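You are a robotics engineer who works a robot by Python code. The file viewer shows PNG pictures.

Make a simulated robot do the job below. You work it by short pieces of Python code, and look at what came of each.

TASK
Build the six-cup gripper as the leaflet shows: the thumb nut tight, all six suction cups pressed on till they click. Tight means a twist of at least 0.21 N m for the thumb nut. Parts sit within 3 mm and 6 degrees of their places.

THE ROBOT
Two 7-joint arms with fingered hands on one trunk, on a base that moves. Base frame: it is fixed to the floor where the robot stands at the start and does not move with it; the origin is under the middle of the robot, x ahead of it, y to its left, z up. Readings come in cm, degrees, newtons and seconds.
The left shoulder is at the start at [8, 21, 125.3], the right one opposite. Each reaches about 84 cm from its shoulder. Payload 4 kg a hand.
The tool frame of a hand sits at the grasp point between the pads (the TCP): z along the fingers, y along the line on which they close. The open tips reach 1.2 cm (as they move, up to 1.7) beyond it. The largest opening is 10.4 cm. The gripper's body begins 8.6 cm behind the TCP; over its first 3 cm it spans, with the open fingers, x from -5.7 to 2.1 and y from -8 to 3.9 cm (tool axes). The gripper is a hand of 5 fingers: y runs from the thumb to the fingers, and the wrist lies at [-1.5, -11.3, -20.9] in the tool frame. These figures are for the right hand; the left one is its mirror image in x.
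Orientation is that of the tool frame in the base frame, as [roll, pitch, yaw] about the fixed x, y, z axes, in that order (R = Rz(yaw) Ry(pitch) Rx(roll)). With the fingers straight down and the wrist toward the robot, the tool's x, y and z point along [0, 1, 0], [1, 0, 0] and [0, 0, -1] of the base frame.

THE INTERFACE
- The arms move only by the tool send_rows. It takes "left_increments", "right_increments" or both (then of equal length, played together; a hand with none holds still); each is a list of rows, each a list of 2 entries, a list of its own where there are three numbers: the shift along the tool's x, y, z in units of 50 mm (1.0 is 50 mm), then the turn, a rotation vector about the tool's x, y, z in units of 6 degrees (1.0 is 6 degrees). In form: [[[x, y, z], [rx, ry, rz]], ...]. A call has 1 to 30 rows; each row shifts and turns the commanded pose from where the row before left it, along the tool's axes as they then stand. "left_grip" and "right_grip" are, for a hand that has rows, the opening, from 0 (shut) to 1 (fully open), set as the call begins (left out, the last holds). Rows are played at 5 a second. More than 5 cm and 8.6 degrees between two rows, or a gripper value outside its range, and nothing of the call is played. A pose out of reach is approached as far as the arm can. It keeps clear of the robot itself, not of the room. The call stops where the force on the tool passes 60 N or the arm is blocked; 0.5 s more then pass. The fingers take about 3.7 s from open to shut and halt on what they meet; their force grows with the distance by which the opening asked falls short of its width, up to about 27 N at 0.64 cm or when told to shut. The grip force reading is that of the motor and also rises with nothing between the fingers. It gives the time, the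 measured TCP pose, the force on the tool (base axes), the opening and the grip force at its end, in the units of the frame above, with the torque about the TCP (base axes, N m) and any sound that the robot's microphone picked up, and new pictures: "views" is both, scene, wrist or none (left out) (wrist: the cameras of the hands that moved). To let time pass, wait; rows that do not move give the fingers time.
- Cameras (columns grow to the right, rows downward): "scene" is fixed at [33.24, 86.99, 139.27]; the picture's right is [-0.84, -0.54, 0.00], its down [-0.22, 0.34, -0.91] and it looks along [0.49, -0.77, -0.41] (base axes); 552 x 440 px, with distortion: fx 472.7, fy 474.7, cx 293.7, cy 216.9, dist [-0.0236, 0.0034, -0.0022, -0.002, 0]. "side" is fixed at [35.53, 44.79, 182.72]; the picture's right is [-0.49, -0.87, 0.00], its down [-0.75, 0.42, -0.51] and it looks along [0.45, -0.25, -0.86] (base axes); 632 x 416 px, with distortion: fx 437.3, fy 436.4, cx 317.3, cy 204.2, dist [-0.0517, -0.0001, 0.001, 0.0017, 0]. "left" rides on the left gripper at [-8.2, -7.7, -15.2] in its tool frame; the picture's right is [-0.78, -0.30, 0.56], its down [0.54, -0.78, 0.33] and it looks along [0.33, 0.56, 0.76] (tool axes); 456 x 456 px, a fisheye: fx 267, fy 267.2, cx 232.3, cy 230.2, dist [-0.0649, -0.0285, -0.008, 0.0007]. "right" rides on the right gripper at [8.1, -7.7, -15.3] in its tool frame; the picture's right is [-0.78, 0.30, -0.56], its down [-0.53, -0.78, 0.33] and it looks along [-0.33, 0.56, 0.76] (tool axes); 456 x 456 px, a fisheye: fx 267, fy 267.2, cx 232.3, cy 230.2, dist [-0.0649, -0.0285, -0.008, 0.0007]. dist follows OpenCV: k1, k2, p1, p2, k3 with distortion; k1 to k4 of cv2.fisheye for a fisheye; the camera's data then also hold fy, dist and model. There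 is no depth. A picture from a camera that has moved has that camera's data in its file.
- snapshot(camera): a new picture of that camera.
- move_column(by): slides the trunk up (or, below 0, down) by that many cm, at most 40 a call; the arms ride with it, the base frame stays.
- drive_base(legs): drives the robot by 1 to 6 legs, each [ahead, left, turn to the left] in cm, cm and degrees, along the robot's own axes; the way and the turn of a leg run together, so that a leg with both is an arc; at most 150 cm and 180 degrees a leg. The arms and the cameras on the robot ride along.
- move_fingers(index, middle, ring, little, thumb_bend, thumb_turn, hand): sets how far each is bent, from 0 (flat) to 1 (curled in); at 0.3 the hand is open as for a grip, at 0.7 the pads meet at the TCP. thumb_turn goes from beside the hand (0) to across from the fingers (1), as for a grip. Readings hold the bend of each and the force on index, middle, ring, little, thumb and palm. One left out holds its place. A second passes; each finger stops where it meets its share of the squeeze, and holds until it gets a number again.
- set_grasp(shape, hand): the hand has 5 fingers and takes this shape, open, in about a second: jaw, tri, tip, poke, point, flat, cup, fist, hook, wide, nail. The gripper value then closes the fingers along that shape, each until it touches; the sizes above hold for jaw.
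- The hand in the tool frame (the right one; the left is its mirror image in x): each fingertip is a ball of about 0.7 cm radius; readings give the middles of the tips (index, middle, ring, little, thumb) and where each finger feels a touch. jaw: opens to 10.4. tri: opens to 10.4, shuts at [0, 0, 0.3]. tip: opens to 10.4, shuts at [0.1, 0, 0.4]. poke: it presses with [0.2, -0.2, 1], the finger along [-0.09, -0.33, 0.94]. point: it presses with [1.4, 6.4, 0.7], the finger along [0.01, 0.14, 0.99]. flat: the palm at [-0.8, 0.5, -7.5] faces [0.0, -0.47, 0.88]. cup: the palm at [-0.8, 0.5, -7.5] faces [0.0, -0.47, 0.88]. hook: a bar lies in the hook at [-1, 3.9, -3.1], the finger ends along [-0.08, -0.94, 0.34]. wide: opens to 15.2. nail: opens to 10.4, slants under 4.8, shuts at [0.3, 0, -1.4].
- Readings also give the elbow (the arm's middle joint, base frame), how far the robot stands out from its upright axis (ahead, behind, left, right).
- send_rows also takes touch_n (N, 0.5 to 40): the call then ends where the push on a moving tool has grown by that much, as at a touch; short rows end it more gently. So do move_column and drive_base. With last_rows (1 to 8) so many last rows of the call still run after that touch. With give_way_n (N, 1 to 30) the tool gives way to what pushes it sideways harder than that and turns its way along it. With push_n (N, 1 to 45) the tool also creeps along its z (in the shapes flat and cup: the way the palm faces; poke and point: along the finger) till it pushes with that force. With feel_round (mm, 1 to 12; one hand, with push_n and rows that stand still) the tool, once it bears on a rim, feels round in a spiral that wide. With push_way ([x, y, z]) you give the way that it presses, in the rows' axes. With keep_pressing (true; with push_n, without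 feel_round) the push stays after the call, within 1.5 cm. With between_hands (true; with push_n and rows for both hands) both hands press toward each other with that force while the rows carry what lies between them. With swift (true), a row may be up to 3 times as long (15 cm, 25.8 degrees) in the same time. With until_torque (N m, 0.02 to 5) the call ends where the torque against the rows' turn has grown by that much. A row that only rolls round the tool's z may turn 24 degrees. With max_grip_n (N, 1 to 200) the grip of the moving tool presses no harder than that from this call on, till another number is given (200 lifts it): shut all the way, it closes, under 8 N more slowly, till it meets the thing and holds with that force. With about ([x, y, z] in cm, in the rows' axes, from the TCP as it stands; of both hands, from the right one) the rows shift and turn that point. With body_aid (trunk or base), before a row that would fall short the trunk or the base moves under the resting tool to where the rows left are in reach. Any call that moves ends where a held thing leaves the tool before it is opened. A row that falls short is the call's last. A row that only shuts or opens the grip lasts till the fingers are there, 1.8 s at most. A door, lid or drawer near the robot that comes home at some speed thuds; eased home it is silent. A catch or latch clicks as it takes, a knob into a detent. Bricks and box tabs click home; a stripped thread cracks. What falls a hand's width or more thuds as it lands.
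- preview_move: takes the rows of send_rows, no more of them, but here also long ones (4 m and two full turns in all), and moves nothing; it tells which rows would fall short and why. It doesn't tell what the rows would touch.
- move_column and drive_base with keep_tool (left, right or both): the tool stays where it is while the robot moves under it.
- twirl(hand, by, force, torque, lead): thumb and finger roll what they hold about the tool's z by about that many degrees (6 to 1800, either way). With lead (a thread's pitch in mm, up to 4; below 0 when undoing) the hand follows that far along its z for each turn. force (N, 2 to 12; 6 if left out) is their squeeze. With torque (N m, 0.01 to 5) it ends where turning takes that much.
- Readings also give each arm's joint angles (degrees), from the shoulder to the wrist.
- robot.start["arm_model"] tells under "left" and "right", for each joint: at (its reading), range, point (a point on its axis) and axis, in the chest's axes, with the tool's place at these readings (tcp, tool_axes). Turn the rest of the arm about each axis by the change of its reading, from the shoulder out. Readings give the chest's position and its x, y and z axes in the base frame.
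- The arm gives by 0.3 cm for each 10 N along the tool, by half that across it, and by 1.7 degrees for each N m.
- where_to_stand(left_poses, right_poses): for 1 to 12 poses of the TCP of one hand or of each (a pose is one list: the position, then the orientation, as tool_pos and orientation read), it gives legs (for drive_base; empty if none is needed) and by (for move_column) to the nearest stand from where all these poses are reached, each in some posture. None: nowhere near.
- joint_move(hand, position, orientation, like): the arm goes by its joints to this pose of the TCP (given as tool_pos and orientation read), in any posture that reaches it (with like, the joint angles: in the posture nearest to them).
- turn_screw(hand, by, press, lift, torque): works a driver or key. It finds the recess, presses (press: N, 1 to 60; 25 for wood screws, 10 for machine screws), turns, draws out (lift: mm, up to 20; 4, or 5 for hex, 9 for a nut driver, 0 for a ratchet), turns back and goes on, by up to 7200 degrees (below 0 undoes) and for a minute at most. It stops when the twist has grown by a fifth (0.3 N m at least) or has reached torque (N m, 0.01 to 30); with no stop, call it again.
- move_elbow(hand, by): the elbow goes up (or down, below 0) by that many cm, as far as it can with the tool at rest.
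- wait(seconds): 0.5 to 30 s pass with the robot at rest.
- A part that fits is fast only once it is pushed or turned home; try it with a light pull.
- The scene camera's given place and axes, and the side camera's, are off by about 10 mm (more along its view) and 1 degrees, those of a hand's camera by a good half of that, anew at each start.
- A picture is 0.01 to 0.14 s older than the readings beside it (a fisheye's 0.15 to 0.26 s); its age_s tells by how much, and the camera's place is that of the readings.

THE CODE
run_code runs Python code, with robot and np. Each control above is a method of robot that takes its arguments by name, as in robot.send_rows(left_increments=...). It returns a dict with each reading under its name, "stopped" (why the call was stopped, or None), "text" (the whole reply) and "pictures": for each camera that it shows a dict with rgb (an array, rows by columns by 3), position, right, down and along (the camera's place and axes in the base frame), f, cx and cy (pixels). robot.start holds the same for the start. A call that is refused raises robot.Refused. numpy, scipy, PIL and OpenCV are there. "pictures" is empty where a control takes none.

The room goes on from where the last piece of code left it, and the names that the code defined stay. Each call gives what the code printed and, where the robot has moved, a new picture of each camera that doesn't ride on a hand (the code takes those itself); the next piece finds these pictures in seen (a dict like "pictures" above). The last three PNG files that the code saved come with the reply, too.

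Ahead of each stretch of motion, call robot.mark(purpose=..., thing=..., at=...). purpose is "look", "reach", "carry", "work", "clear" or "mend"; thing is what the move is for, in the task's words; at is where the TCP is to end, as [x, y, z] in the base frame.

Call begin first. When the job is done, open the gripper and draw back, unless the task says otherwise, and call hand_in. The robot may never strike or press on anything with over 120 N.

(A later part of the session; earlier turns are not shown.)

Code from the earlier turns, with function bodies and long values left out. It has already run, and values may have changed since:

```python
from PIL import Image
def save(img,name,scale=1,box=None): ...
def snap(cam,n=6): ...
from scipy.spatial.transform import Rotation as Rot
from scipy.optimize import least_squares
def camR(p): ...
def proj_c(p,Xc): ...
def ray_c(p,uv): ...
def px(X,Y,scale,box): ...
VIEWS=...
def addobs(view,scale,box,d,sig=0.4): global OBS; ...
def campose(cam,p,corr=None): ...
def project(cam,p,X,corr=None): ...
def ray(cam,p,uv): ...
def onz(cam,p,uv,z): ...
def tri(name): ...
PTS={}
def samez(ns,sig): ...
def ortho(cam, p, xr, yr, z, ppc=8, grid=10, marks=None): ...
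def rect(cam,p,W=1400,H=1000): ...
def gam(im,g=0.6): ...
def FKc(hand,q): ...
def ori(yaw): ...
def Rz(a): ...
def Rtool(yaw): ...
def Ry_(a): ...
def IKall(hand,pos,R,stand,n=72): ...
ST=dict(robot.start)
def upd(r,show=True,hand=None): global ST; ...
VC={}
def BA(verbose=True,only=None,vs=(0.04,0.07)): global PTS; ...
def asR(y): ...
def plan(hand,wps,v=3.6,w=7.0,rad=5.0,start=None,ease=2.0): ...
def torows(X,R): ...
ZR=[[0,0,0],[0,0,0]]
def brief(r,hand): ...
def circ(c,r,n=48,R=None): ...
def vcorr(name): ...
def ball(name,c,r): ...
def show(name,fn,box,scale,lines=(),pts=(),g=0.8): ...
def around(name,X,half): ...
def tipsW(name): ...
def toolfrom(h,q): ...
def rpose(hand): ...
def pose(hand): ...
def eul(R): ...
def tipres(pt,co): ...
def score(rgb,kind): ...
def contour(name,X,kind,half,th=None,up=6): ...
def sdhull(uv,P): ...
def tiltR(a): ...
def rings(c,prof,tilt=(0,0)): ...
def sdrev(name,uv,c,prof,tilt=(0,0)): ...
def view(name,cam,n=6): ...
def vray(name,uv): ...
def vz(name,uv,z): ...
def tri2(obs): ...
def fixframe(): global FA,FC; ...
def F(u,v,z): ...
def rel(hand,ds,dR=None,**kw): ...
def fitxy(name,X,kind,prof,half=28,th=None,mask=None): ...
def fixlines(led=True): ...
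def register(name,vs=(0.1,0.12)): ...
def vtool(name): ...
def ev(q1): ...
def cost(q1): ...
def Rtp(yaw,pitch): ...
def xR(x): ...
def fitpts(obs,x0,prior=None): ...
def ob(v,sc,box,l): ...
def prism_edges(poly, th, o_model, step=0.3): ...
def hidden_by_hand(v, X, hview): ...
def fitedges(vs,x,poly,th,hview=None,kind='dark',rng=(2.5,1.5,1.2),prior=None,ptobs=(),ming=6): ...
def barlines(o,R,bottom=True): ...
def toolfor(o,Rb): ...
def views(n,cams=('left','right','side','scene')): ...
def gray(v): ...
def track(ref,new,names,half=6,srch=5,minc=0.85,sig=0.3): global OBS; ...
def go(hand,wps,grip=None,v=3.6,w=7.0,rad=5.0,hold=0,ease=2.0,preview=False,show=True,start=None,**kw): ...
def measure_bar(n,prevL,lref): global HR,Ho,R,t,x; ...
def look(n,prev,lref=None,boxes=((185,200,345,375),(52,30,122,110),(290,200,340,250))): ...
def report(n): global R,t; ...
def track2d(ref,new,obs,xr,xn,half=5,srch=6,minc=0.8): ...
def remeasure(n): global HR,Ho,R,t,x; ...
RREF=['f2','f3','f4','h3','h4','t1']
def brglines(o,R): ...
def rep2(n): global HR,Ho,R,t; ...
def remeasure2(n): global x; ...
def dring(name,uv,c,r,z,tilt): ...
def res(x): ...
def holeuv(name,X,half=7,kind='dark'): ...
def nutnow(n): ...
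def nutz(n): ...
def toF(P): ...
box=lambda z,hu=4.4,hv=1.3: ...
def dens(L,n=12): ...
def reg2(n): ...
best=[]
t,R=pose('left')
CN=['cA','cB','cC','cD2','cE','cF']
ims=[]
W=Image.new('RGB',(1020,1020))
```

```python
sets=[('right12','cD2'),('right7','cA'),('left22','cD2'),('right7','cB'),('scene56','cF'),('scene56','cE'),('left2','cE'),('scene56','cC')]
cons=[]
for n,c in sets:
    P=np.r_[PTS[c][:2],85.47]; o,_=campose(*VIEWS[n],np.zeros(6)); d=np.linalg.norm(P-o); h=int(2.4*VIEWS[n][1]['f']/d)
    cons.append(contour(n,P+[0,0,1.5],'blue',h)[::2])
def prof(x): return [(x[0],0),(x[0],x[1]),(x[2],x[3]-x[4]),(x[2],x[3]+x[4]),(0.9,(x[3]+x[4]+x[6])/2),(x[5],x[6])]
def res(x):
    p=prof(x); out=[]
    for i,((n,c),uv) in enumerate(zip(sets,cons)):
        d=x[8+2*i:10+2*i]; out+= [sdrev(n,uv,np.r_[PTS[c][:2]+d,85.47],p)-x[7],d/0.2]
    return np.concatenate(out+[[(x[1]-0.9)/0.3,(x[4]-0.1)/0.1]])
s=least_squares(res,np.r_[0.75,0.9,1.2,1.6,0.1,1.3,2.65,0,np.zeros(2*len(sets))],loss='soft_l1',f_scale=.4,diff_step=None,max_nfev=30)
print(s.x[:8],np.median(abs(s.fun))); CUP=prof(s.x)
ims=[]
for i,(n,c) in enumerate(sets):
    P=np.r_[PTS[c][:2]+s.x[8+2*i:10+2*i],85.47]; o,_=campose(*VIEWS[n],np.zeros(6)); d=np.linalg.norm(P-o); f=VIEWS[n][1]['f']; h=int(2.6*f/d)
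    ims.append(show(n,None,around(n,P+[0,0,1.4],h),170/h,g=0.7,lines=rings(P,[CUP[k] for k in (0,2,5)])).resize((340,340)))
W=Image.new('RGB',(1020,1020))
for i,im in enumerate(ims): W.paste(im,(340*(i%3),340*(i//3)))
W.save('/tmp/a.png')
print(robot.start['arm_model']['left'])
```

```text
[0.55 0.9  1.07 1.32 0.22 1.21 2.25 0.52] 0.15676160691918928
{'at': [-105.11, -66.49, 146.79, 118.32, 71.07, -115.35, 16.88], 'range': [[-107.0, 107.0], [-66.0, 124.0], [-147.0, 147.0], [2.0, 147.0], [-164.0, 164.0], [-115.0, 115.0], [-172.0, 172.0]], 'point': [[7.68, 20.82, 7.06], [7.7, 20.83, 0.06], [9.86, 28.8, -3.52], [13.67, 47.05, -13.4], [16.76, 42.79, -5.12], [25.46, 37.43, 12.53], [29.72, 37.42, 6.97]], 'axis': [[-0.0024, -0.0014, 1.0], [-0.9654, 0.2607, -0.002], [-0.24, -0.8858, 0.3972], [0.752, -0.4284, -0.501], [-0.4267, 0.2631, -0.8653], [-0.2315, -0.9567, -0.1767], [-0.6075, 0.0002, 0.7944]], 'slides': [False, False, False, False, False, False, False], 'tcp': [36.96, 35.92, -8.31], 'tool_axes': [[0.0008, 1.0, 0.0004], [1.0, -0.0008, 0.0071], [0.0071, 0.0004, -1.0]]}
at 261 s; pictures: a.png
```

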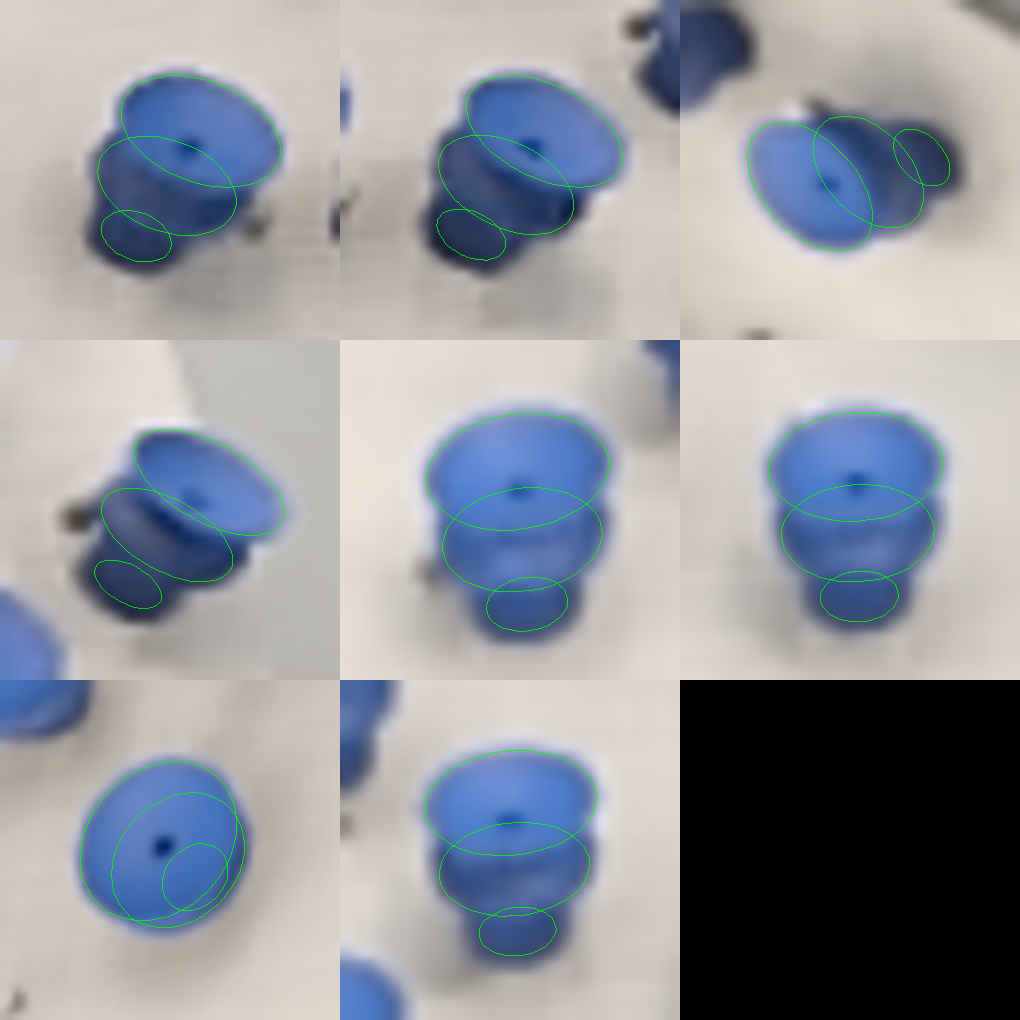

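```python
CUP=[(0.68,0),(0.68,0.9),(1.14,1.25),(1.14,1.5),(0.9,1.9),(1.24,2.32)]
AM=robot.start['arm_model']['left']
def fkL(q):
    P=np.array(AM['point']+[AM['tcp']],float); A=np.array(AM['axis'],float); T=np.array(AM['tool_axes'],float).T
    for i in range(7):
        R=Rot.from_rotvec(A[i]/np.linalg.norm(A[i])*np.radians(q[i]-AM['at'][i])).as_matrix()
        P[i+1:]=P[i]+(P[i+1:]-P[i])@R.T; A[i+1:]=A[i+1:]@R.T; T=R@T
    C=np.array(ST['chest axes']).T; return np.array(ST['chest position'])+P@C.T, C@T
P,T=fkL(ST['left_joint angles']); print(P[-1],eul(T),P[3])
lo,hi=np.array(AM['range']).T
def ikL(p,yaw,q0,j3):
    f=lambda q:np.r_[fkL(q)[0][-1]-p,np.degrees(Rot.from_matrix(fkL(q)[1].T@Rtool(yaw)).as_rotvec()),(q[2]-j3)]
    s=least_squares(f,q0); return s.x,s.cost
for nm,p in [('cA',[81,27,88]),('cE',[73.4,34,88]),('cF',[77,40,88]),('cFup',[77,40,94]),('mid',[80,20,101]),('NL',F(-5.6,4.4,99)),('FR',F(5.6,-4.4,99))]:
    for yaw in [10,-15,-40,-65]:
        q=np.array([-28,42,0,74,18,-84,-30.]); out=[]
        for j3 in [-25,0,25,50]:
            q,c=ikL(np.array(p),yaw,q,j3); out.append('j3=%d j2=%d j6=%d e=%s'%(j3,q[1],q[5],fkL(q)[0][3].round(0)) if c<.01 else '-')
        print(nm,yaw,' | '.join(out))
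I=tri2([('left53',px(410,322,4.5,(139,180)),1),('right53',px(607,580,13,(82,16)),1)]); t,R=vtool('left53'); print(R.T@(I-t),VIEWS['left53'][1]['tips'][0])
```

```text
[87.53  1.56 95.87] [179.95  -0.59  -3.49] [ 63.95  24.06 105.61]
cA 10 j3=-25 j2=5 j6=-79 e=[44. 34. 95.] | j3=0 j2=4 j6=-78 e=[43. 33. 95.] | j3=25 j2=5 j6=-78 e=[43. 32. 95.] | j3=50 j2=7 j6=-77 e=[43. 30. 95.]
cA -15 j3=-25 j2=5 j6=-76 e=[44. 34. 95.] | j3=0 j2=5 j6=-76 e=[44. 33. 95.] | j3=25 j2=5 j6=-77 e=[44. 32. 95.] | j3=50 j2=7 j6=-77 e=[44. 30. 95.]
cA -40 j3=-25 j2=11 j6=-83 e=[46. 36. 96.] | j3=0 j2=10 j6=-85 e=[46. 33. 95.] | j3=25 j2=11 j6=-86 e=[47. 31. 96.] | j3=50 j2=15 j6=-88 e=[47. 28. 96.]
cA -65 j3=-25 j2=20 j6=-92 e=[50. 38. 97.] | j3=0 j2=18 j6=-97 e=[51. 34. 96.] | j3=25 j2=20 j6=-100 e=[51. 30. 97.] | j3=50 j2=25 j6=-104 e=[52. 26. 98.]
cE 10 j3=-25 j2=-13 j6=-73 e=[35. 29. 97.] | j3=0 j2=-12 j6=-73 e=[35. 33. 97.] | j3=25 j2=-13 j6=-74 e=[35. 36. 97.] | j3=50 j2=-22 j6=-74 e=[36. 43. 98.]
cE -15 j3=-25 j2=-9 j6=-80 e=[37. 29. 96.] | j3=0 j2=-8 j6=-79 e=[37. 31. 96.] | j3=25 j2=-9 j6=-77 e=[36. 34. 96.] | j3=50 j2=-14 j6=-74 e=[35. 38. 97.]
cE -40 j3=-25 j2=0 j6=-93 e=[41. 32. 95.] | j3=0 j2=0 j6=-93 e=[41. 32. 95.] | j3=25 j2=0 j6=-93 e=[41. 32. 95.] | j3=50 j2=0 j6=-93 e=[41. 32. 95.]
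cE -65 j3=-25 j2=9 j6=-105 e=[45. 36. 95.] | j3=0 j2=8 j6=-107 e=[45. 34. 95.] | j3=25 j2=9 j6=-109 e=[46. 32. 95.] | j3=50 j2=12 j6=-112 e=[48. 30. 96.]
cF 10 j3=-25 j2=-2 j6=-75 e=[40. 31. 96.] | j3=0 j2=-2 j6=-75 e=[40. 32. 95.] | j3=25 j2=-2 j6=-75 e=[40. 33. 96.] | j3=50 j2=-4 j6=-75 e=[39. 34. 96.]
cF -15 j3=-25 j2=2 j6=-83 e=[42. 33. 95.] | j3=0 j2=2 j6=-84 e=[42. 33. 95.] | j3=25 j2=2 j6=-84 e=[43. 32. 95.] | j3=50 j2=3 j6=-85 e=[43. 31. 95.]
cF -40 j3=-25 j2=11 j6=-94 e=[45. 37. 96.] | j3=0 j2=10 j6=-97 e=[46. 35. 96.] | j3=25 j2=11 j6=-99 e=[47. 33. 96.] | j3=50 j2=15 j6=-102 e=[49. 30. 96.]
cF -65 j3=-25 j2=21 j6=-104 e=[48. 40. 97.] | j3=0 j2=19 j6=-109 e=[50. 37. 96.] | j3=25 j2=21 j6=-113 e=[52. 34. 97.] | j3=50 j2=26 j6=-117 e=[55. 30. 98.]
cFup 10 j3=-25 j2=5 j6=-89 e=[43. 34. 95.] | j3=0 j2=5 j6=-90 e=[44. 33. 95.] | j3=25 j2=5 j6=-90 e=[44. 32. 95.] | j3=50 j2=7 j6=-90 e=[45. 30. 95.]
cFup -15 j3=-25 j2=10 j6=-94 e=[45. 36. 96.] | j3=0 j2=9 j6=-96 e=[46. 34. 95.] | j3=25 j2=10 j6=-97 e=[47. 32. 96.] | j3=50 j2=14 j6=-99 e=[48. 29. 96.]
cFup -40 j3=-25 j2=18 j6=-102 e=[47. 40. 96.] | j3=0 j2=17 j6=-106 e=[49. 37. 96.] | j3=25 j2=18 j6=-110 e=[51. 33. 96.] | j3=50 j2=24 j6=-114 e=[54. 29. 98.]
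cFup -65 j3=-25 j2=27 j6=-111 e=[50. 43. 98.] | j3=0 j2=25 j6=-118 e=[52. 39. 97.] | j3=25 j2=27 j6=-123 e=[55. 34. 98.] | j3=50 j2=34 j6=-127 e=[ 59.  30. 100.]
mid 10 j3=-25 j2=28 j6=-111 e=[56. 32. 98.] | j3=0 j2=25 j6=-108 e=[53. 28. 97.] | j3=25 j2=28 j6=-103 e=[51. 23. 98.] | j3=50 j2=36 j6=-96 e=[ 48.  17. 100.]
mid -15 j3=-25 j2=26 j6=-104 e=[55. 34. 98.] | j3=0 j2=24 j6=-104 e=[53. 30. 97.] | j3=25 j2=26 j6=-103 e=[52. 25. 98.] | j3=50 j2=34 j6=-100 e=[ 50.  18. 100.]
mid -40 j3=-25 j2=29 j6=-102 e=[56. 36. 98.] | j3=0 j2=26 j6=-106 e=[55. 31. 98.] | j3=25 j2=29 j6=-108 e=[54. 26. 98.] | j3=50 j2=37 j6=-109 e=[ 53.  19. 101.]
mid -65 j3=-25 j2=34 j6=-105 e=[ 58.  38. 100.] | j3=0 j2=32 j6=-112 e=[57. 32. 99.] | j3=25 j2=34 j6=-117 e=[ 57.  26. 100.] | j3=50 j2=43 j6=-120 e=[ 57.  19. 103.]
NL 10 j3=-25 j2=38 j6=-108 e=[ 59.  25. 101.] | j3=0 j2=36 j6=-103 e=[ 54.  21. 100.] | j3=25 j2=38 j6=-96 e=[ 49.  17. 101.] | j3=50 j2=47 j6=-86 e=[ 45.  12. 104.]
NL -15 j3=-25 j2=34 j6=-98 e=[ 58.  28. 100.] | j3=0 j2=32 j6=-96 e=[54. 23. 99.] | j3=25 j2=34 j6=-92 e=[ 50.  19. 100.] | j3=50 j2=42 j6=-85 e=[ 46.  14. 102.]
NL -40 j3=-25 j2=34 j6=-92 e=[ 58.  30. 100.] | j3=0 j2=32 j6=-93 e=[55. 25. 99.] | j3=25 j2=34 j6=-93 e=[ 52.  20. 100.] | j3=50 j2=42 j6=-90 e=[ 48.  14. 102.]
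NL -65 j3=-25 j2=38 j6=-91 e=[ 60.  31. 101.] | j3=0 j2=35 j6=-97 e=[ 57.  26. 100.] | j3=25 j2=38 j6=-100 e=[ 55.  20. 101.] | j3=50 j2=46 j6=-100 e=[ 52.  14. 104.]
FR 10 j3=-25 j2=60 j6=-88 e=[ 65.  21. 109.] | j3=0 j2=58 j6=-85 e=[ 61.  17. 108.] | j3=25 j2=60 j6=-79 e=[ 58.  12. 109.] | j3=50 j2=66 j6=-71 e=[ 55.   8. 112.]
FR -15 j3=-25 j2=56 j6=-79 e=[ 65.  24. 107.] | j3=0 j2=53 j6=-79 e=[ 61.  19. 106.] | j3=25 j2=56 j6=-75 e=[ 58.  14. 107.] | j3=50 j2=63 j6=-68 e=[ 55.  10. 111.]
FR -40 j3=-25 j2=56 j6=-74 e=[ 66.  26. 107.] | j3=0 j2=54 j6=-76 e=[ 63.  21. 106.] | j3=25 j2=56 j6=-76 e=[ 60.  16. 107.] | j3=50 j2=63 j6=-73 e=[ 57.  11. 111.]
FR -65 j3=-25 j2=61 j6=-74 e=[ 68.  27. 109.] | j3=0 j2=59 j6=-79 e=[ 65.  22. 108.] | j3=25 j2=61 j6=-81 e=[ 63.  17. 109.] | j3=50 j2=67 j6=-80 e=[ 61.  12. 112.]
res [1.37, 0.9]
[0.03 2.75 0.79] [0.   2.74 0.37]
at 261 s; pictures: none, as the robot has not moved
```

```python
PIN=np.array([-0.03,-0.05,0])
def cuptool(c,yaw,z): return np.r_[(np.array(c)-Rtool(yaw)@PIN)[:2],z]
t,R=pose('left')
robot.mark(purpose='clear',thing='thumb nut',at=(t+[0,0,3]).round(1).tolist())
r=upd(robot.send_rows(left_increments=[ZR]*3,left_grip=0.38,max_grip_n=10),False); brief(r,'left')
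tg=cuptool(PTS['cA'],-30,90.4)
t,R=pose('left')
wps=[(t+[0,0,5.0],-90),((82.5,19,99),-45),(tg+[0,0,3.5],-30),(tg,-30)]
go('left',wps,preview=True,rad=3)
if ST['left_width']>3.6:
    robot.mark(purpose='reach',thing='suction cup 1',at=cuptool(PTS['cA'],-30,87.9).round(1).tolist())
    r=go('left',wps,rad=3)
    views('57')
    CB=np.r_[PTS['cA'][:2],85.47]
    show('left57','/tmp/b.png',(0,0,456,456),2,lines=rings(CB,[CUP[k] for k in (0,2,5)]),pts=[PTS[c] for c in CN])
    track('right13','right57',RREF); register('right57',(0.3,0.3))
    show('right57','/tmp/a.png',(42,18,182,118),7)
```

```text
time: 263.6
left_tool_pos: [87.82, 1.84, 95.6]
left_orientation: [180.0, -0.6, -2.8]
left_contact_force: [0.1, -0.3, 0.3]
left_mean force: [0.25, -0.12, -0.2]
left_wrist_torque: [0.0, 0.0, 0.03]
left_width: 4.17
left_grasp_force: 0.0
left_finger forces: [0.1, 0.0, 0.0, 0.0, 0.0, 0.1]
left_joint angles: [-22.7, 53.0, -0.8, 54.8, 34.9, -92.1, -63.6]
left joints allow a turn about the tool's z of: [40.0, -170.0]
index [0.03 2.65 0.39] thumb [ 0.01 -2.84  0.34] mid [ 0.02 -0.09  0.36]
14 rows; every row is in reach
time: 267.5
left_tool_pos: [81.01, 27.04, 90.64]
left_orientation: [-179.8, 0.1, 58.7]
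left_contact_force: [-0.5, 0.4, -0.4]
left_wrist_torque: [0.0, 0.03, 0.0]
left_width: 4.17
left_grasp_force: 0.0
left_finger forces: [0.0, 0.0, 0.0, 0.0, 0.0, 0.0]
left_joint angles: [-7.7, 11.5, 10.8, 107.2, 17.9, -87.3, -30.6]
left joints allow a turn about the tool's z of: [190.0, -220.0]
index [0.03 2.65 0.39] thumb [ 0.01 -2.84  0.34] mid [ 0.02 -0.09  0.36]
left57 tool [81.07 26.96 90.47] [-179.69    0.18   58.92]
right57 tool [ 85.84 -28.02  97.9 ] [179.96   0.15 125.11]
register right57 [-0.09 -0.09  0.02] [ 0.14 -0.05 -0.09] res {'f2': 0.1, 'f3': 0.1, 'f4': 0.3, 'h4': 0.4, 't1': 0.1}
at 268 s; pictures: scene, side, b.png, a.png
```

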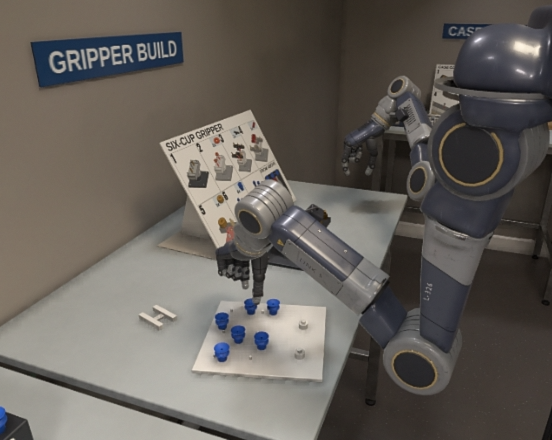

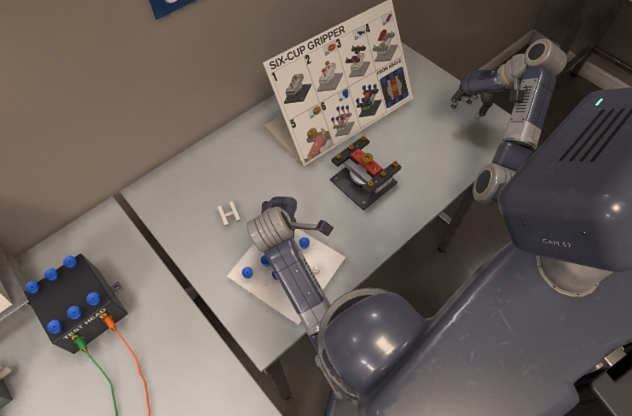

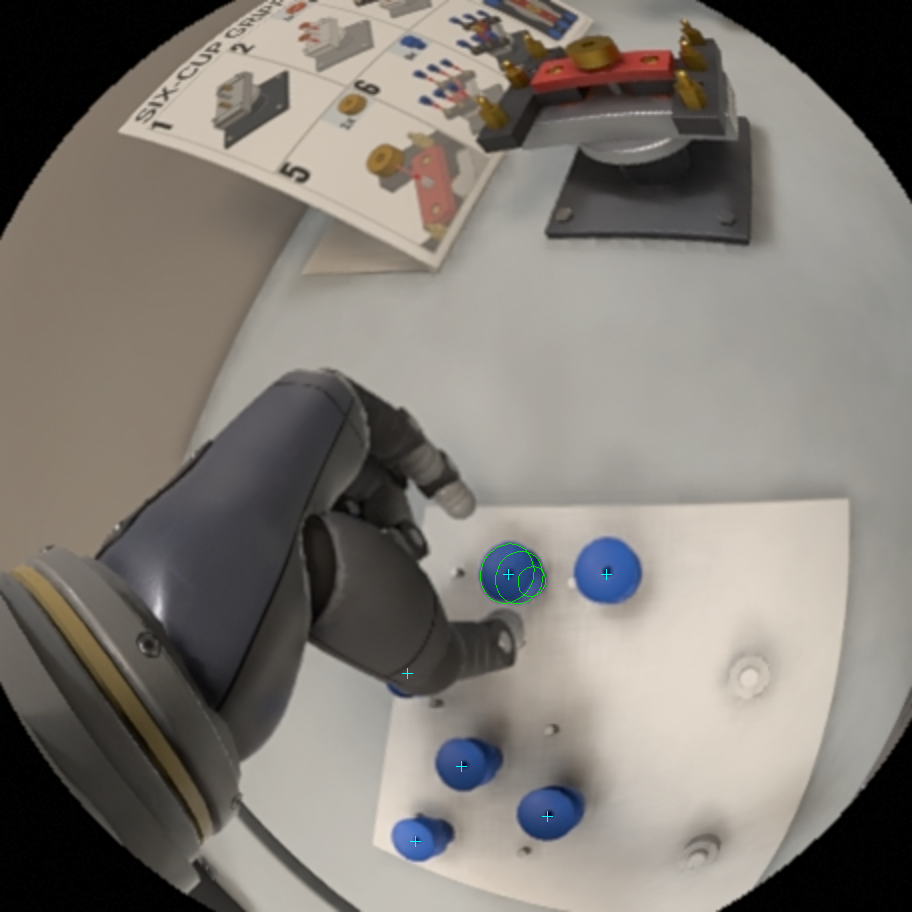

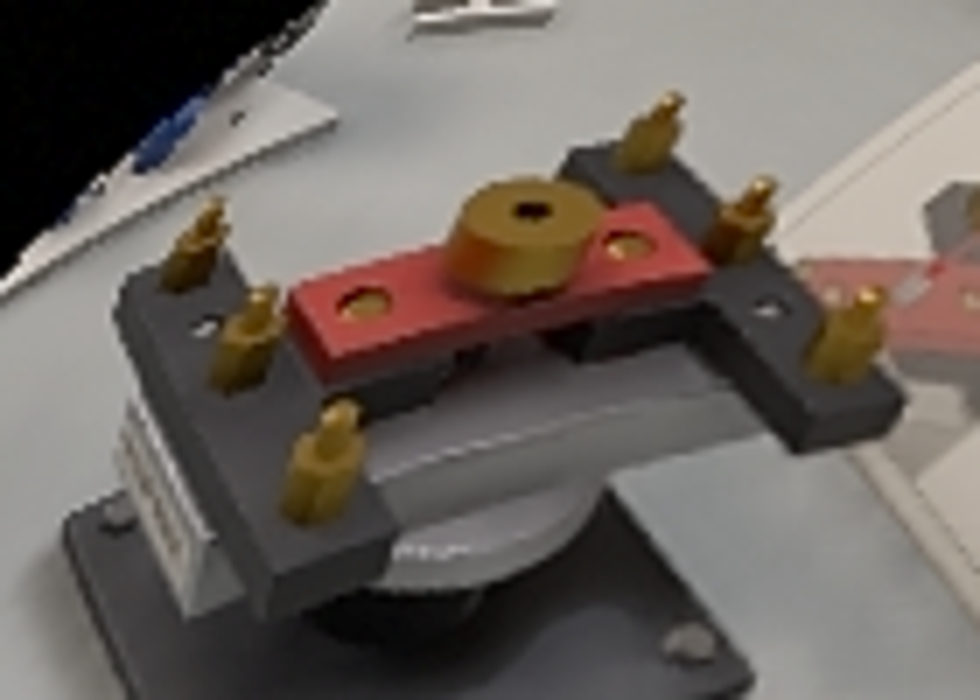

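```python
BN={'NL':(-5.6,4.4),'NM':(-5.6,0),'NR':(-5.6,-4.4),'FL':(5.6,4.4),'FM':(5.6,0),'FR':(5.6,-4.4)}
show('left57','/tmp/c.png',(195,0,375,85),5.5,g=0.6)
ims=[];BX={}
for n in ['right57','left49','left51']:
    for k,(u,v) in BN.items():
        h=12 if n[0]=='r' else 16
        b=around(n,F(u,v,94.6),h); BX[n,k]=b
        ims.append(show(n,None,b,96/h,g=0.6))
W=Image.new('RGB',(192*6,192*3))
for i,im in enumerate(ims): W.paste(im,(192*(i%6),192*(i//6)))
W.save('/tmp/a.png')
print([(k,toF(PTS[k])) for k in ['xNM','xNL','xFL']])
CB=fitxy('left57',CB,'blue',CUP,half=30); t,R=vtool('left57'); print(R.T@(CB-t))
show('left57','/tmp/b.png',around('left57',CB+[0,0,1.5],45),9,lines=rings(CB,[CUP[k] for k in (0,2,5)]),g=0.6)
```

```text
[('xNM', array([-5.63, -0.11, 94.55])), ('xNL', array([-5.65,  4.38, 94.55])), ('xFL', array([ 5.58,  4.5 , 94.55]))]
fit [81.15 27.05  0.16] mad 0.1752663990310091
[0.15 0.05 5.  ]
at 268 s; pictures: c.png, a.png, b.png
```

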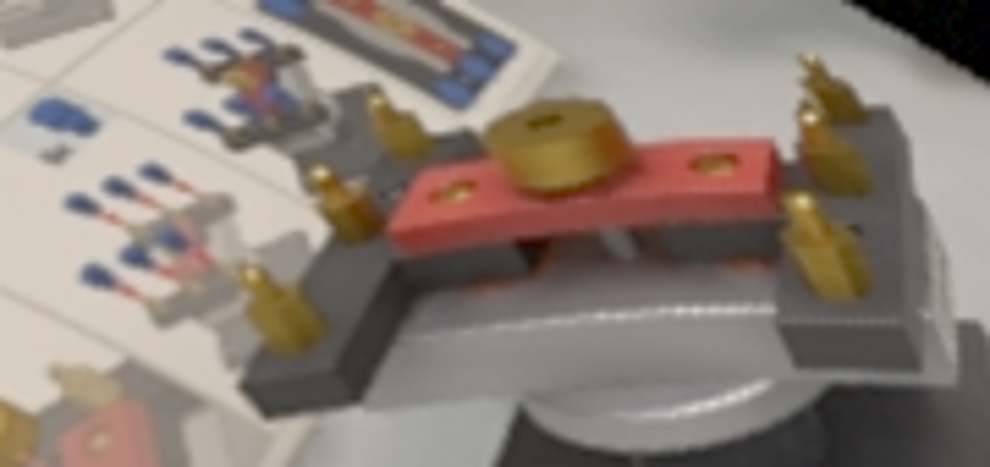

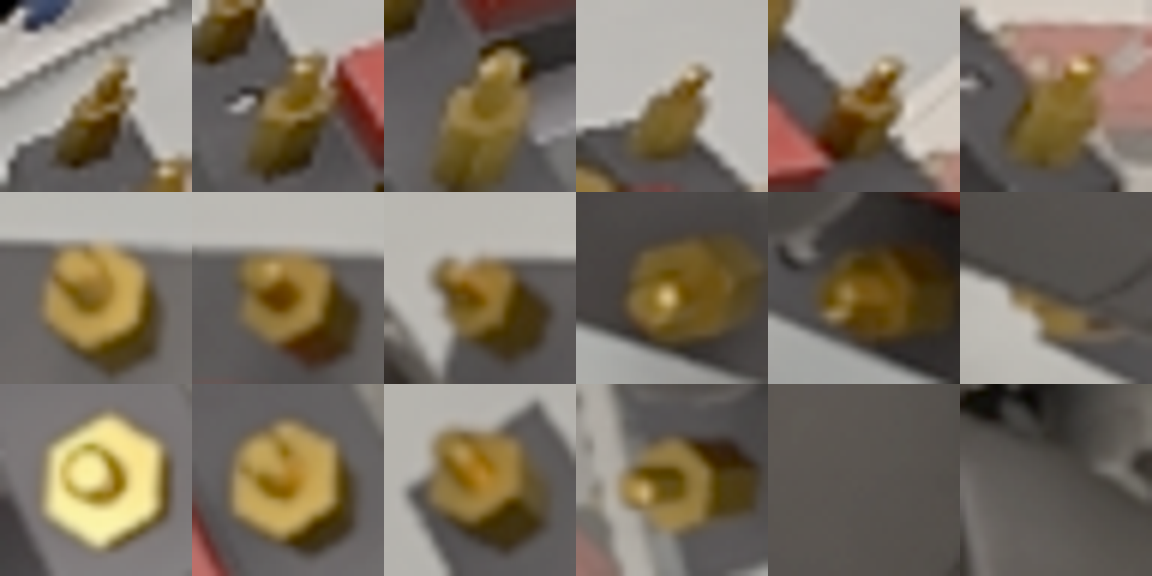

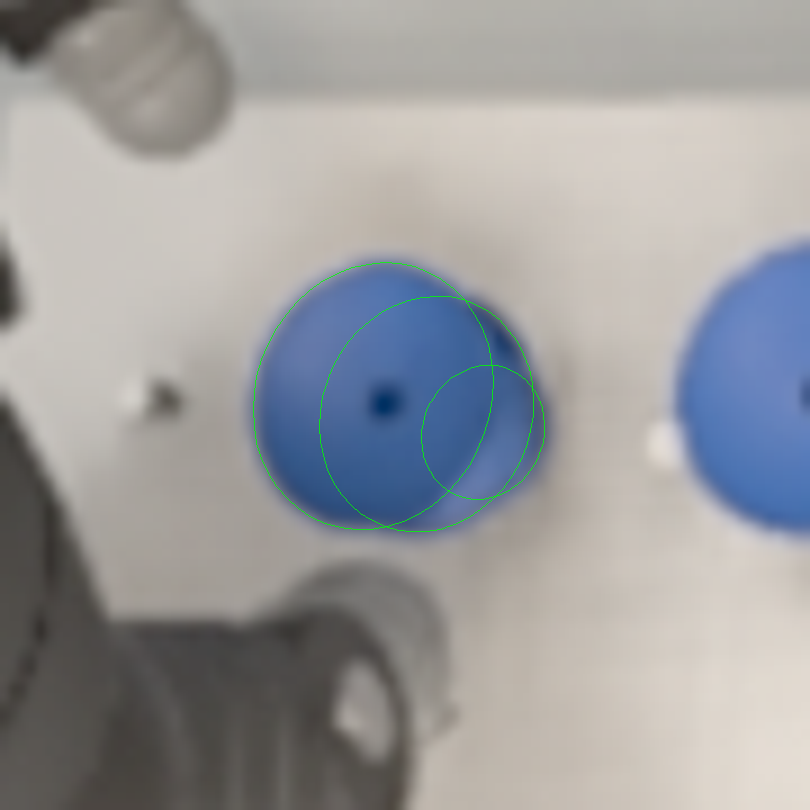

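```python
CUP3=[CUP[k] for k in (0,2,5)]
def cuplook(n,guess,fn='/tmp/b.png'):
    nm='left'+n; view(nm,'left')
    tp=project(*VIEWS[nm],tipsW(nm)[[4]]-[0,0,0.4],vcorr(nm))[0]
    c=fitxy(nm,np.r_[guess[:2],85.47],'blue',CUP,half=36,mask=lambda c:np.linalg.norm(c-tp,axis=1)>16); t,R=vtool(nm); print('cup foot in tool',R.T@(c-t))
    show(nm,fn,around(nm,c+[0,0,1.5],60),7,lines=rings(c,CUP3),g=0.6); return c
r=go('left',[(cuptool(CB,-31,89.4),-31),(cuptool(CB,-31,87.9),-31)],v=0.7,touch_n=3,start=vtool('left57'))
CB=cuplook('58',CB)
```

```text
time: 269.1
left_tool_pos: [81.04, 27.22, 87.87]
left_orientation: [-179.8, 0.2, 58.7]
left_contact_force: [-0.3, 0.1, -0.1]
left_wrist_torque: [-0.01, 0.01, 0.01]
left_width: 4.17
left_grasp_force: 0.0
left_finger forces: [0.1, 0.0, 0.1, 0.0, 0.0, 0.1]
left_joint angles: [-7.4, 9.0, 11.0, 104.3, 18.8, -82.4, -32.6]
left joints allow a turn about the tool's z of: [180.0, -220.0]
index [0.03 2.65 0.39] thumb [ 0.01 -2.84  0.34] mid [ 0.02 -0.09  0.36]
left58 tool [81.2  27.29 87.97] [-179.69    0.19   58.89]
fit [81.15 27.19 -0.01] mad 0.24532361546670944
cup foot in tool [-0.1   0.02  2.5 ]
at 269 s; pictures: scene, side, b.png
```

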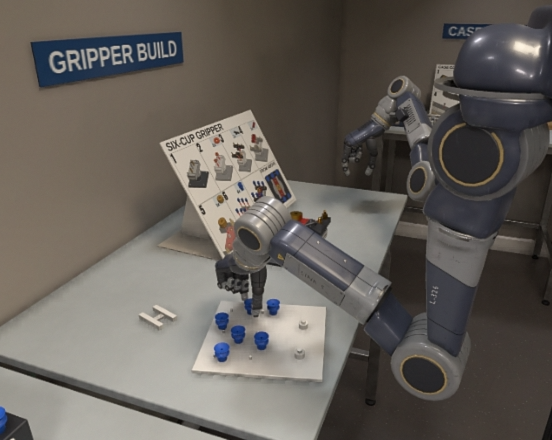

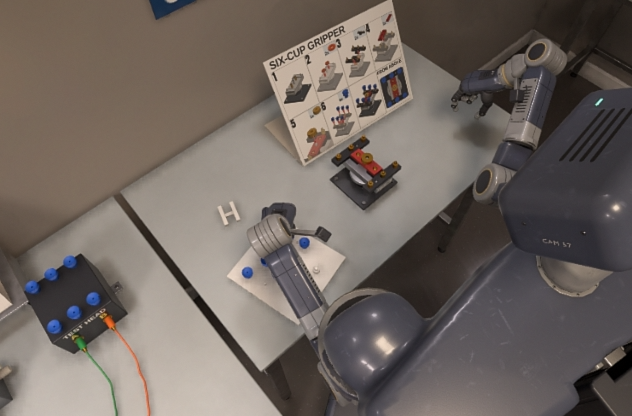

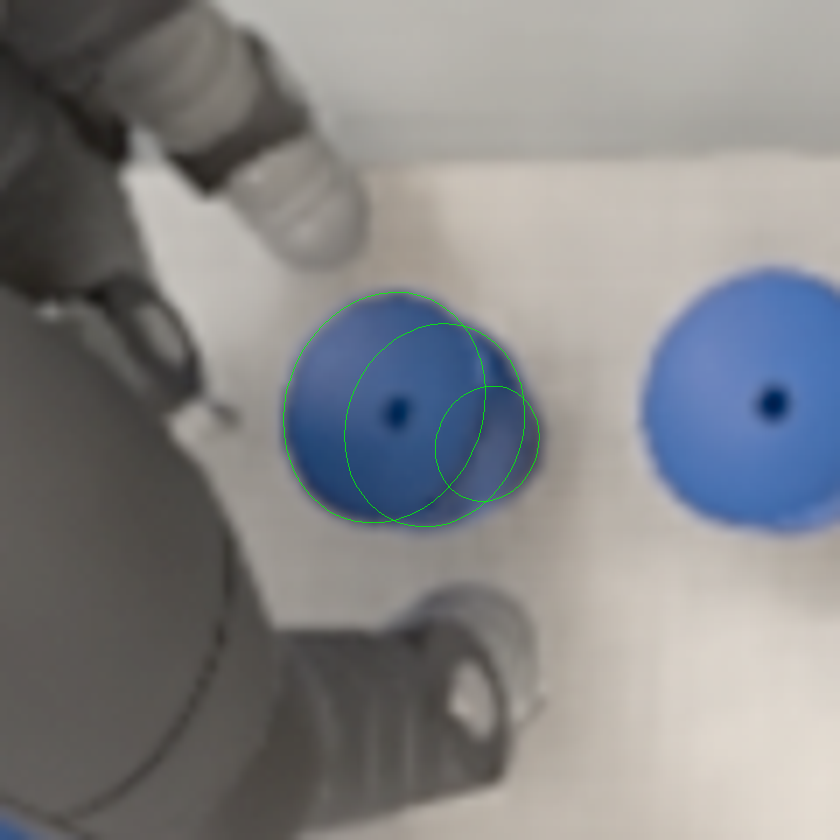

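```python
r=upd(robot.send_rows(left_increments=[ZR]*5,left_grip=0.0,max_grip_n=12),False); brief(r,'left')
CB=cuplook('59',CB)
view('scene59','scene'); show('scene59','/tmp/a.png',around('scene59',CB+[0,0,1.5],25),16,g=0.6)
```

```text
time: 271.7
left_tool_pos: [81.03, 27.22, 87.87]
left_orientation: [-179.5, 0.2, 58.8]
left_contact_force: [0.9, 0.5, 0.5]
left_mean force: [-0.16, 0.06, 0.02]
left_wrist_torque: [0.0, 0.01, 0.03]
left_width: 2.2
left_grasp_force: 12.5
left_finger forces: [9.8, 0.0, 0.0, 0.0, 9.9, 0.1]
left_touch: [[0.05, 1.14, 0.4], -, -, -, [-0.17, -1.29, 0.26]]
left_joint angles: [-7.4, 9.0, 11.0, 104.3, 18.7, -82.4, -32.5]
left joints allow a turn about the tool's z of: [180.0, -220.0]
index [-0.07  1.54  0.32] thumb [-0.01 -1.8   0.18] mid [-0.04 -0.13  0.25]
left59 tool [81.18 27.28 87.97] [-179.67    0.18   58.9 ]
fit [81.16 27.22  0.09] mad 0.1530253846090126
cup foot in tool [-0.06  0.03  2.5 ]
at 272 s; pictures: scene, side, b.png, a.png
```

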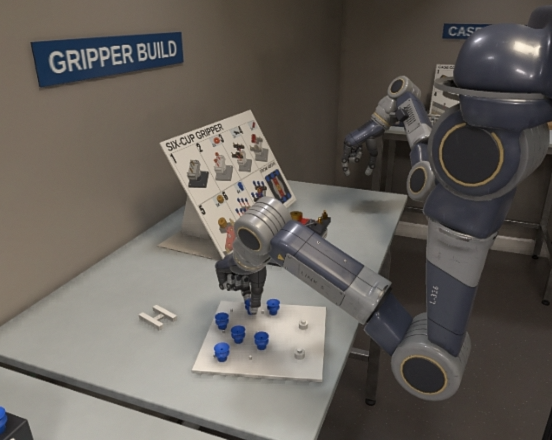

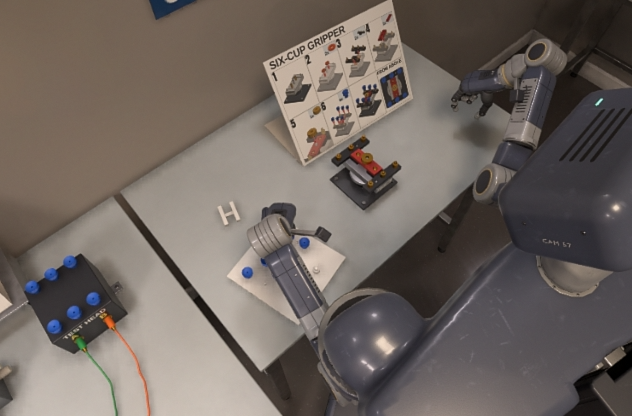

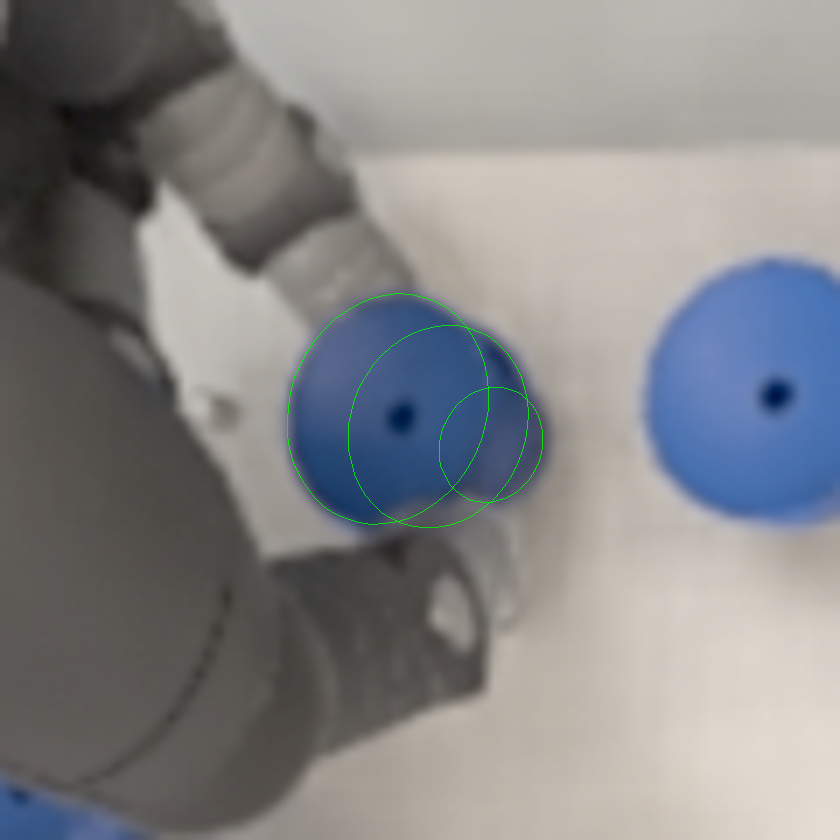

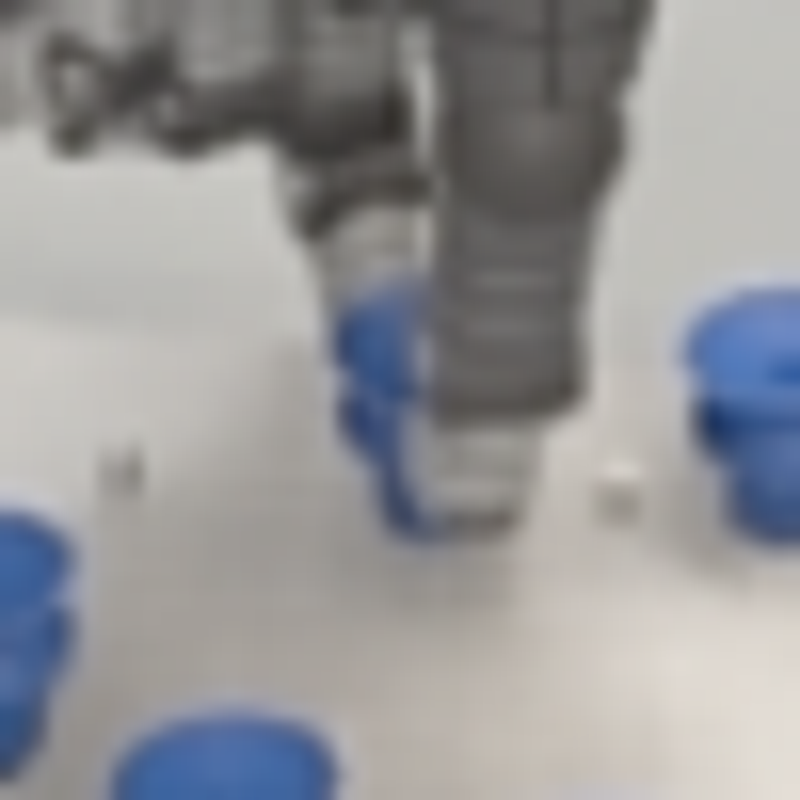

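```python
BARB={'NL':F(-5.65,4.36,94.55),'NM':F(-5.63,-0.07,94.55),'NR':F(-5.62,-4.48,94.55),'FL':F(5.58,4.48,94.55),'FM':F(5.6,0.07,94.55),'FR':F(5.6,-4.33,94.55)}
def carry(k,i,yaw=-15,off=(0,0,0),top=101.3):
    t,R=pose('left'); tg=cuptool(BARB[k],yaw,98.9)+off
    robot.mark(purpose='carry',thing='suction cup %d'%i,at=cuptool(BARB[k],yaw,97.05).round(1).tolist())
    mid=0.5*(t+tg); mid[2]=top+0.5
    wps=[(t+[0,0,7],None),(mid,yaw),(np.r_[tg[:2],top+0.5],yaw),(tg,yaw)]
    return go('left',wps,rad=3.5,v=3.2,ease=3)
r=carry('FL',1)
views('60')
track('right13','right60',RREF); register('right60',(0.3,0.3))
t,R=vtool('left60'); c=t+R@np.array([-0.06,0.03,2.5])
show('left60','/tmp/b.png',(110,150,456,456),2.8,lines=rings(c,CUP3),pts=list(BARB.values())+[F(0,0,95.63)]+[PTS[k] for k in ('f1','f2','f3','f4','h1','h3','h4','pinN')])
show('right60','/tmp/a.png',(42,0,182,100),7,lines=rings(c,CUP3))
print(list(PTS))
```

```text
time: 274.8
left_tool_pos: [91.37, 7.41, 98.9]
left_orientation: [179.8, -0.1, 74.6]
left_contact_force: [-0.7, 0.0, 0.1]
left_wrist_torque: [-0.01, 0.01, 0.0]
left_width: 2.05
left_grasp_force: 12.2
left_finger forces: [10.0, 0.1, 0.0, 0.0, 10.0, 0.0]
left_touch: [[0.0, 1.12, 0.41], -, -, -, [-0.13, -1.29, 0.18]]
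left_joint angles: [-29.3, 43.3, 0.1, 79.4, -8.5, -86.1, 11.6]
left joints allow a turn about the tool's z of: [110.0, -100.0]
index [0.   1.54 0.47] thumb [-0.01 -1.8   0.18] mid [-0.01 -0.13  0.32]
left60 tool [91.44  7.46 98.88] [179.67  -0.07  74.79]
right60 tool [ 85.83 -28.02  97.89] [179.96   0.14 125.11]
register right60 [-0.11 -0.09  0.04] [ 0.11  0.   -0.09] res {'f2': 0.2, 'f3': 0.2, 'f4': 0.2, 'h4': 0.3, 't1': 0.1}
['L1', 'L2', 'L3', 'L4', 'L5', 'a1', 'a2', 'a3', 'aH', 'ah', 'b1', 'b2', 'b3', 'bH', 'bh', 'cA', 'cB', 'cC', 'cD', 'cD2', 'cE', 'cF', 'f1', 'f2', 'f3', 'f4', 'h1', 'h2', 'h3', 'h4', 'nut', 'pF', 'pN', 'pinN', 'r1', 'r2', 'r3', 's1', 's2', 'stud', 't1', 't2', 't3', 't4', 'xNM', 'xNL', 'xFL']
at 275 s; pictures: scene, side, b.png, a.png
```

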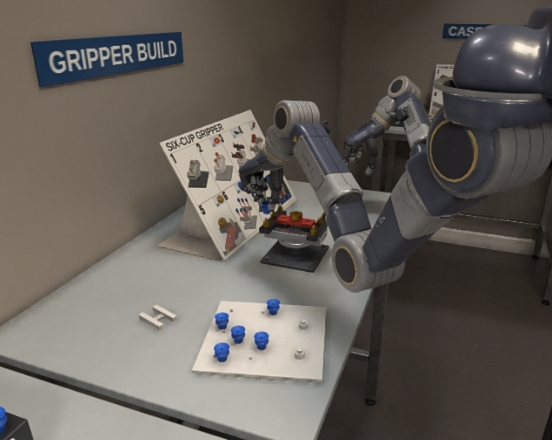

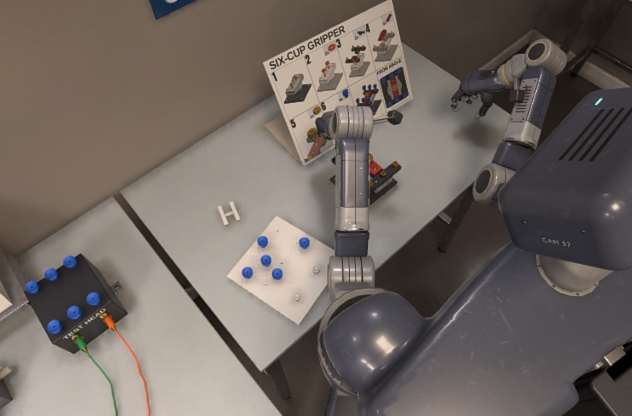

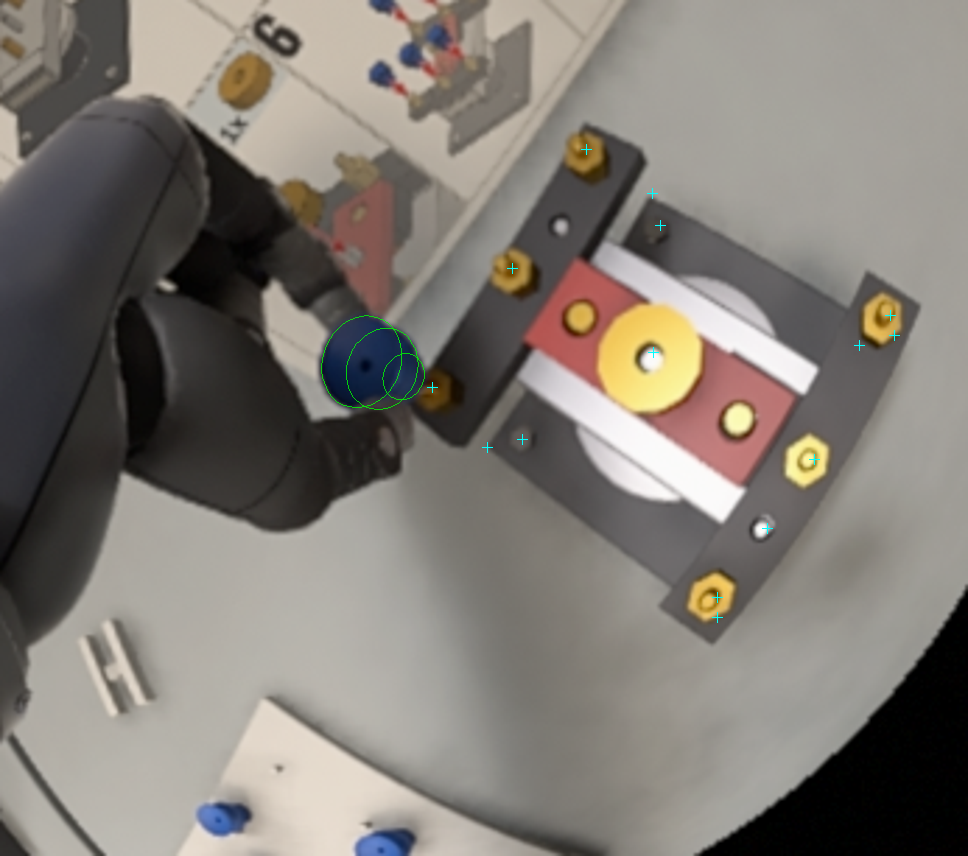

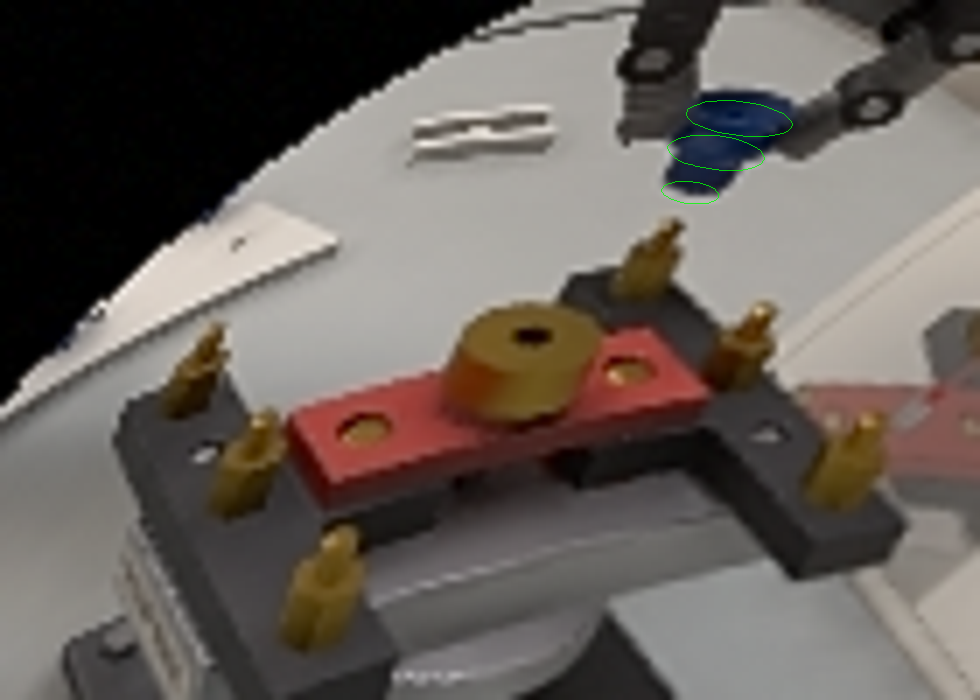

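```python
PTS['nutT']=F(0,0,95.63); PTS['poN']=F(-3,0,93.9); PTS['poF']=F(3,0,93.9)
tiles=[('left60',BARB[k],14) for k in BN]+[('left60',PTS[k],14) for k in ('pinN','f1','h1','f4')]+[('left60',F(5.6,-2.2,93.2),14),('left60',PTS['nutT'],28)]
BX=[]; W=Image.new('RGB',(280*4,280*3))
for i,(n,P,h) in enumerate(tiles):
    b=around(n,P,h); BX.append(b); W.paste(show(n,None,b,140/h,g=0.6),(280*(i%4),280*(i//4)))
W.save('/tmp/a.png'); print(BX)
show('right60','/tmp/b.png',(112,4,168,60),17,g=0.6)
print({k:toF(PTS[k]) for k in ('f1','f2','f3','f4','h1','h2','h3','h4','pinN','pN','pF')})
```

```text
[(352, 349, 380, 377), (386, 300, 414, 328), (413, 248, 441, 276), (250, 274, 278, 302), (278, 231, 306, 259), (305, 189, 333, 217), (370, 324, 398, 352), (270, 295, 298, 323), (282, 292, 310, 320), (329, 205, 357, 233), (297, 215, 325, 243), (315, 247, 371, 303)]
{'f1': array([ 6.42,  6.5 , 85.45]), 'f2': array([-6.51,  6.41, 85.44]), 'f3': array([-6.45, -6.42, 85.46]), 'f4': array([ 6.42, -6.42, 85.47]), 'h1': array([ 5.15,  5.23, 86.  ]), 'h2': array([-5.22,  5.18, 86.01]), 'h3': array([-5.17, -5.17, 85.99]), 'h4': array([ 5.18, -5.2 , 85.98]), 'pinN': array([-5.62,  2.17, 93.34]), 'pN': array([-3.  , -0.  , 94.04]), 'pF': array([ 3.  , -0.  , 94.03])}
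at 275 s; pictures: a.png, b.png
```

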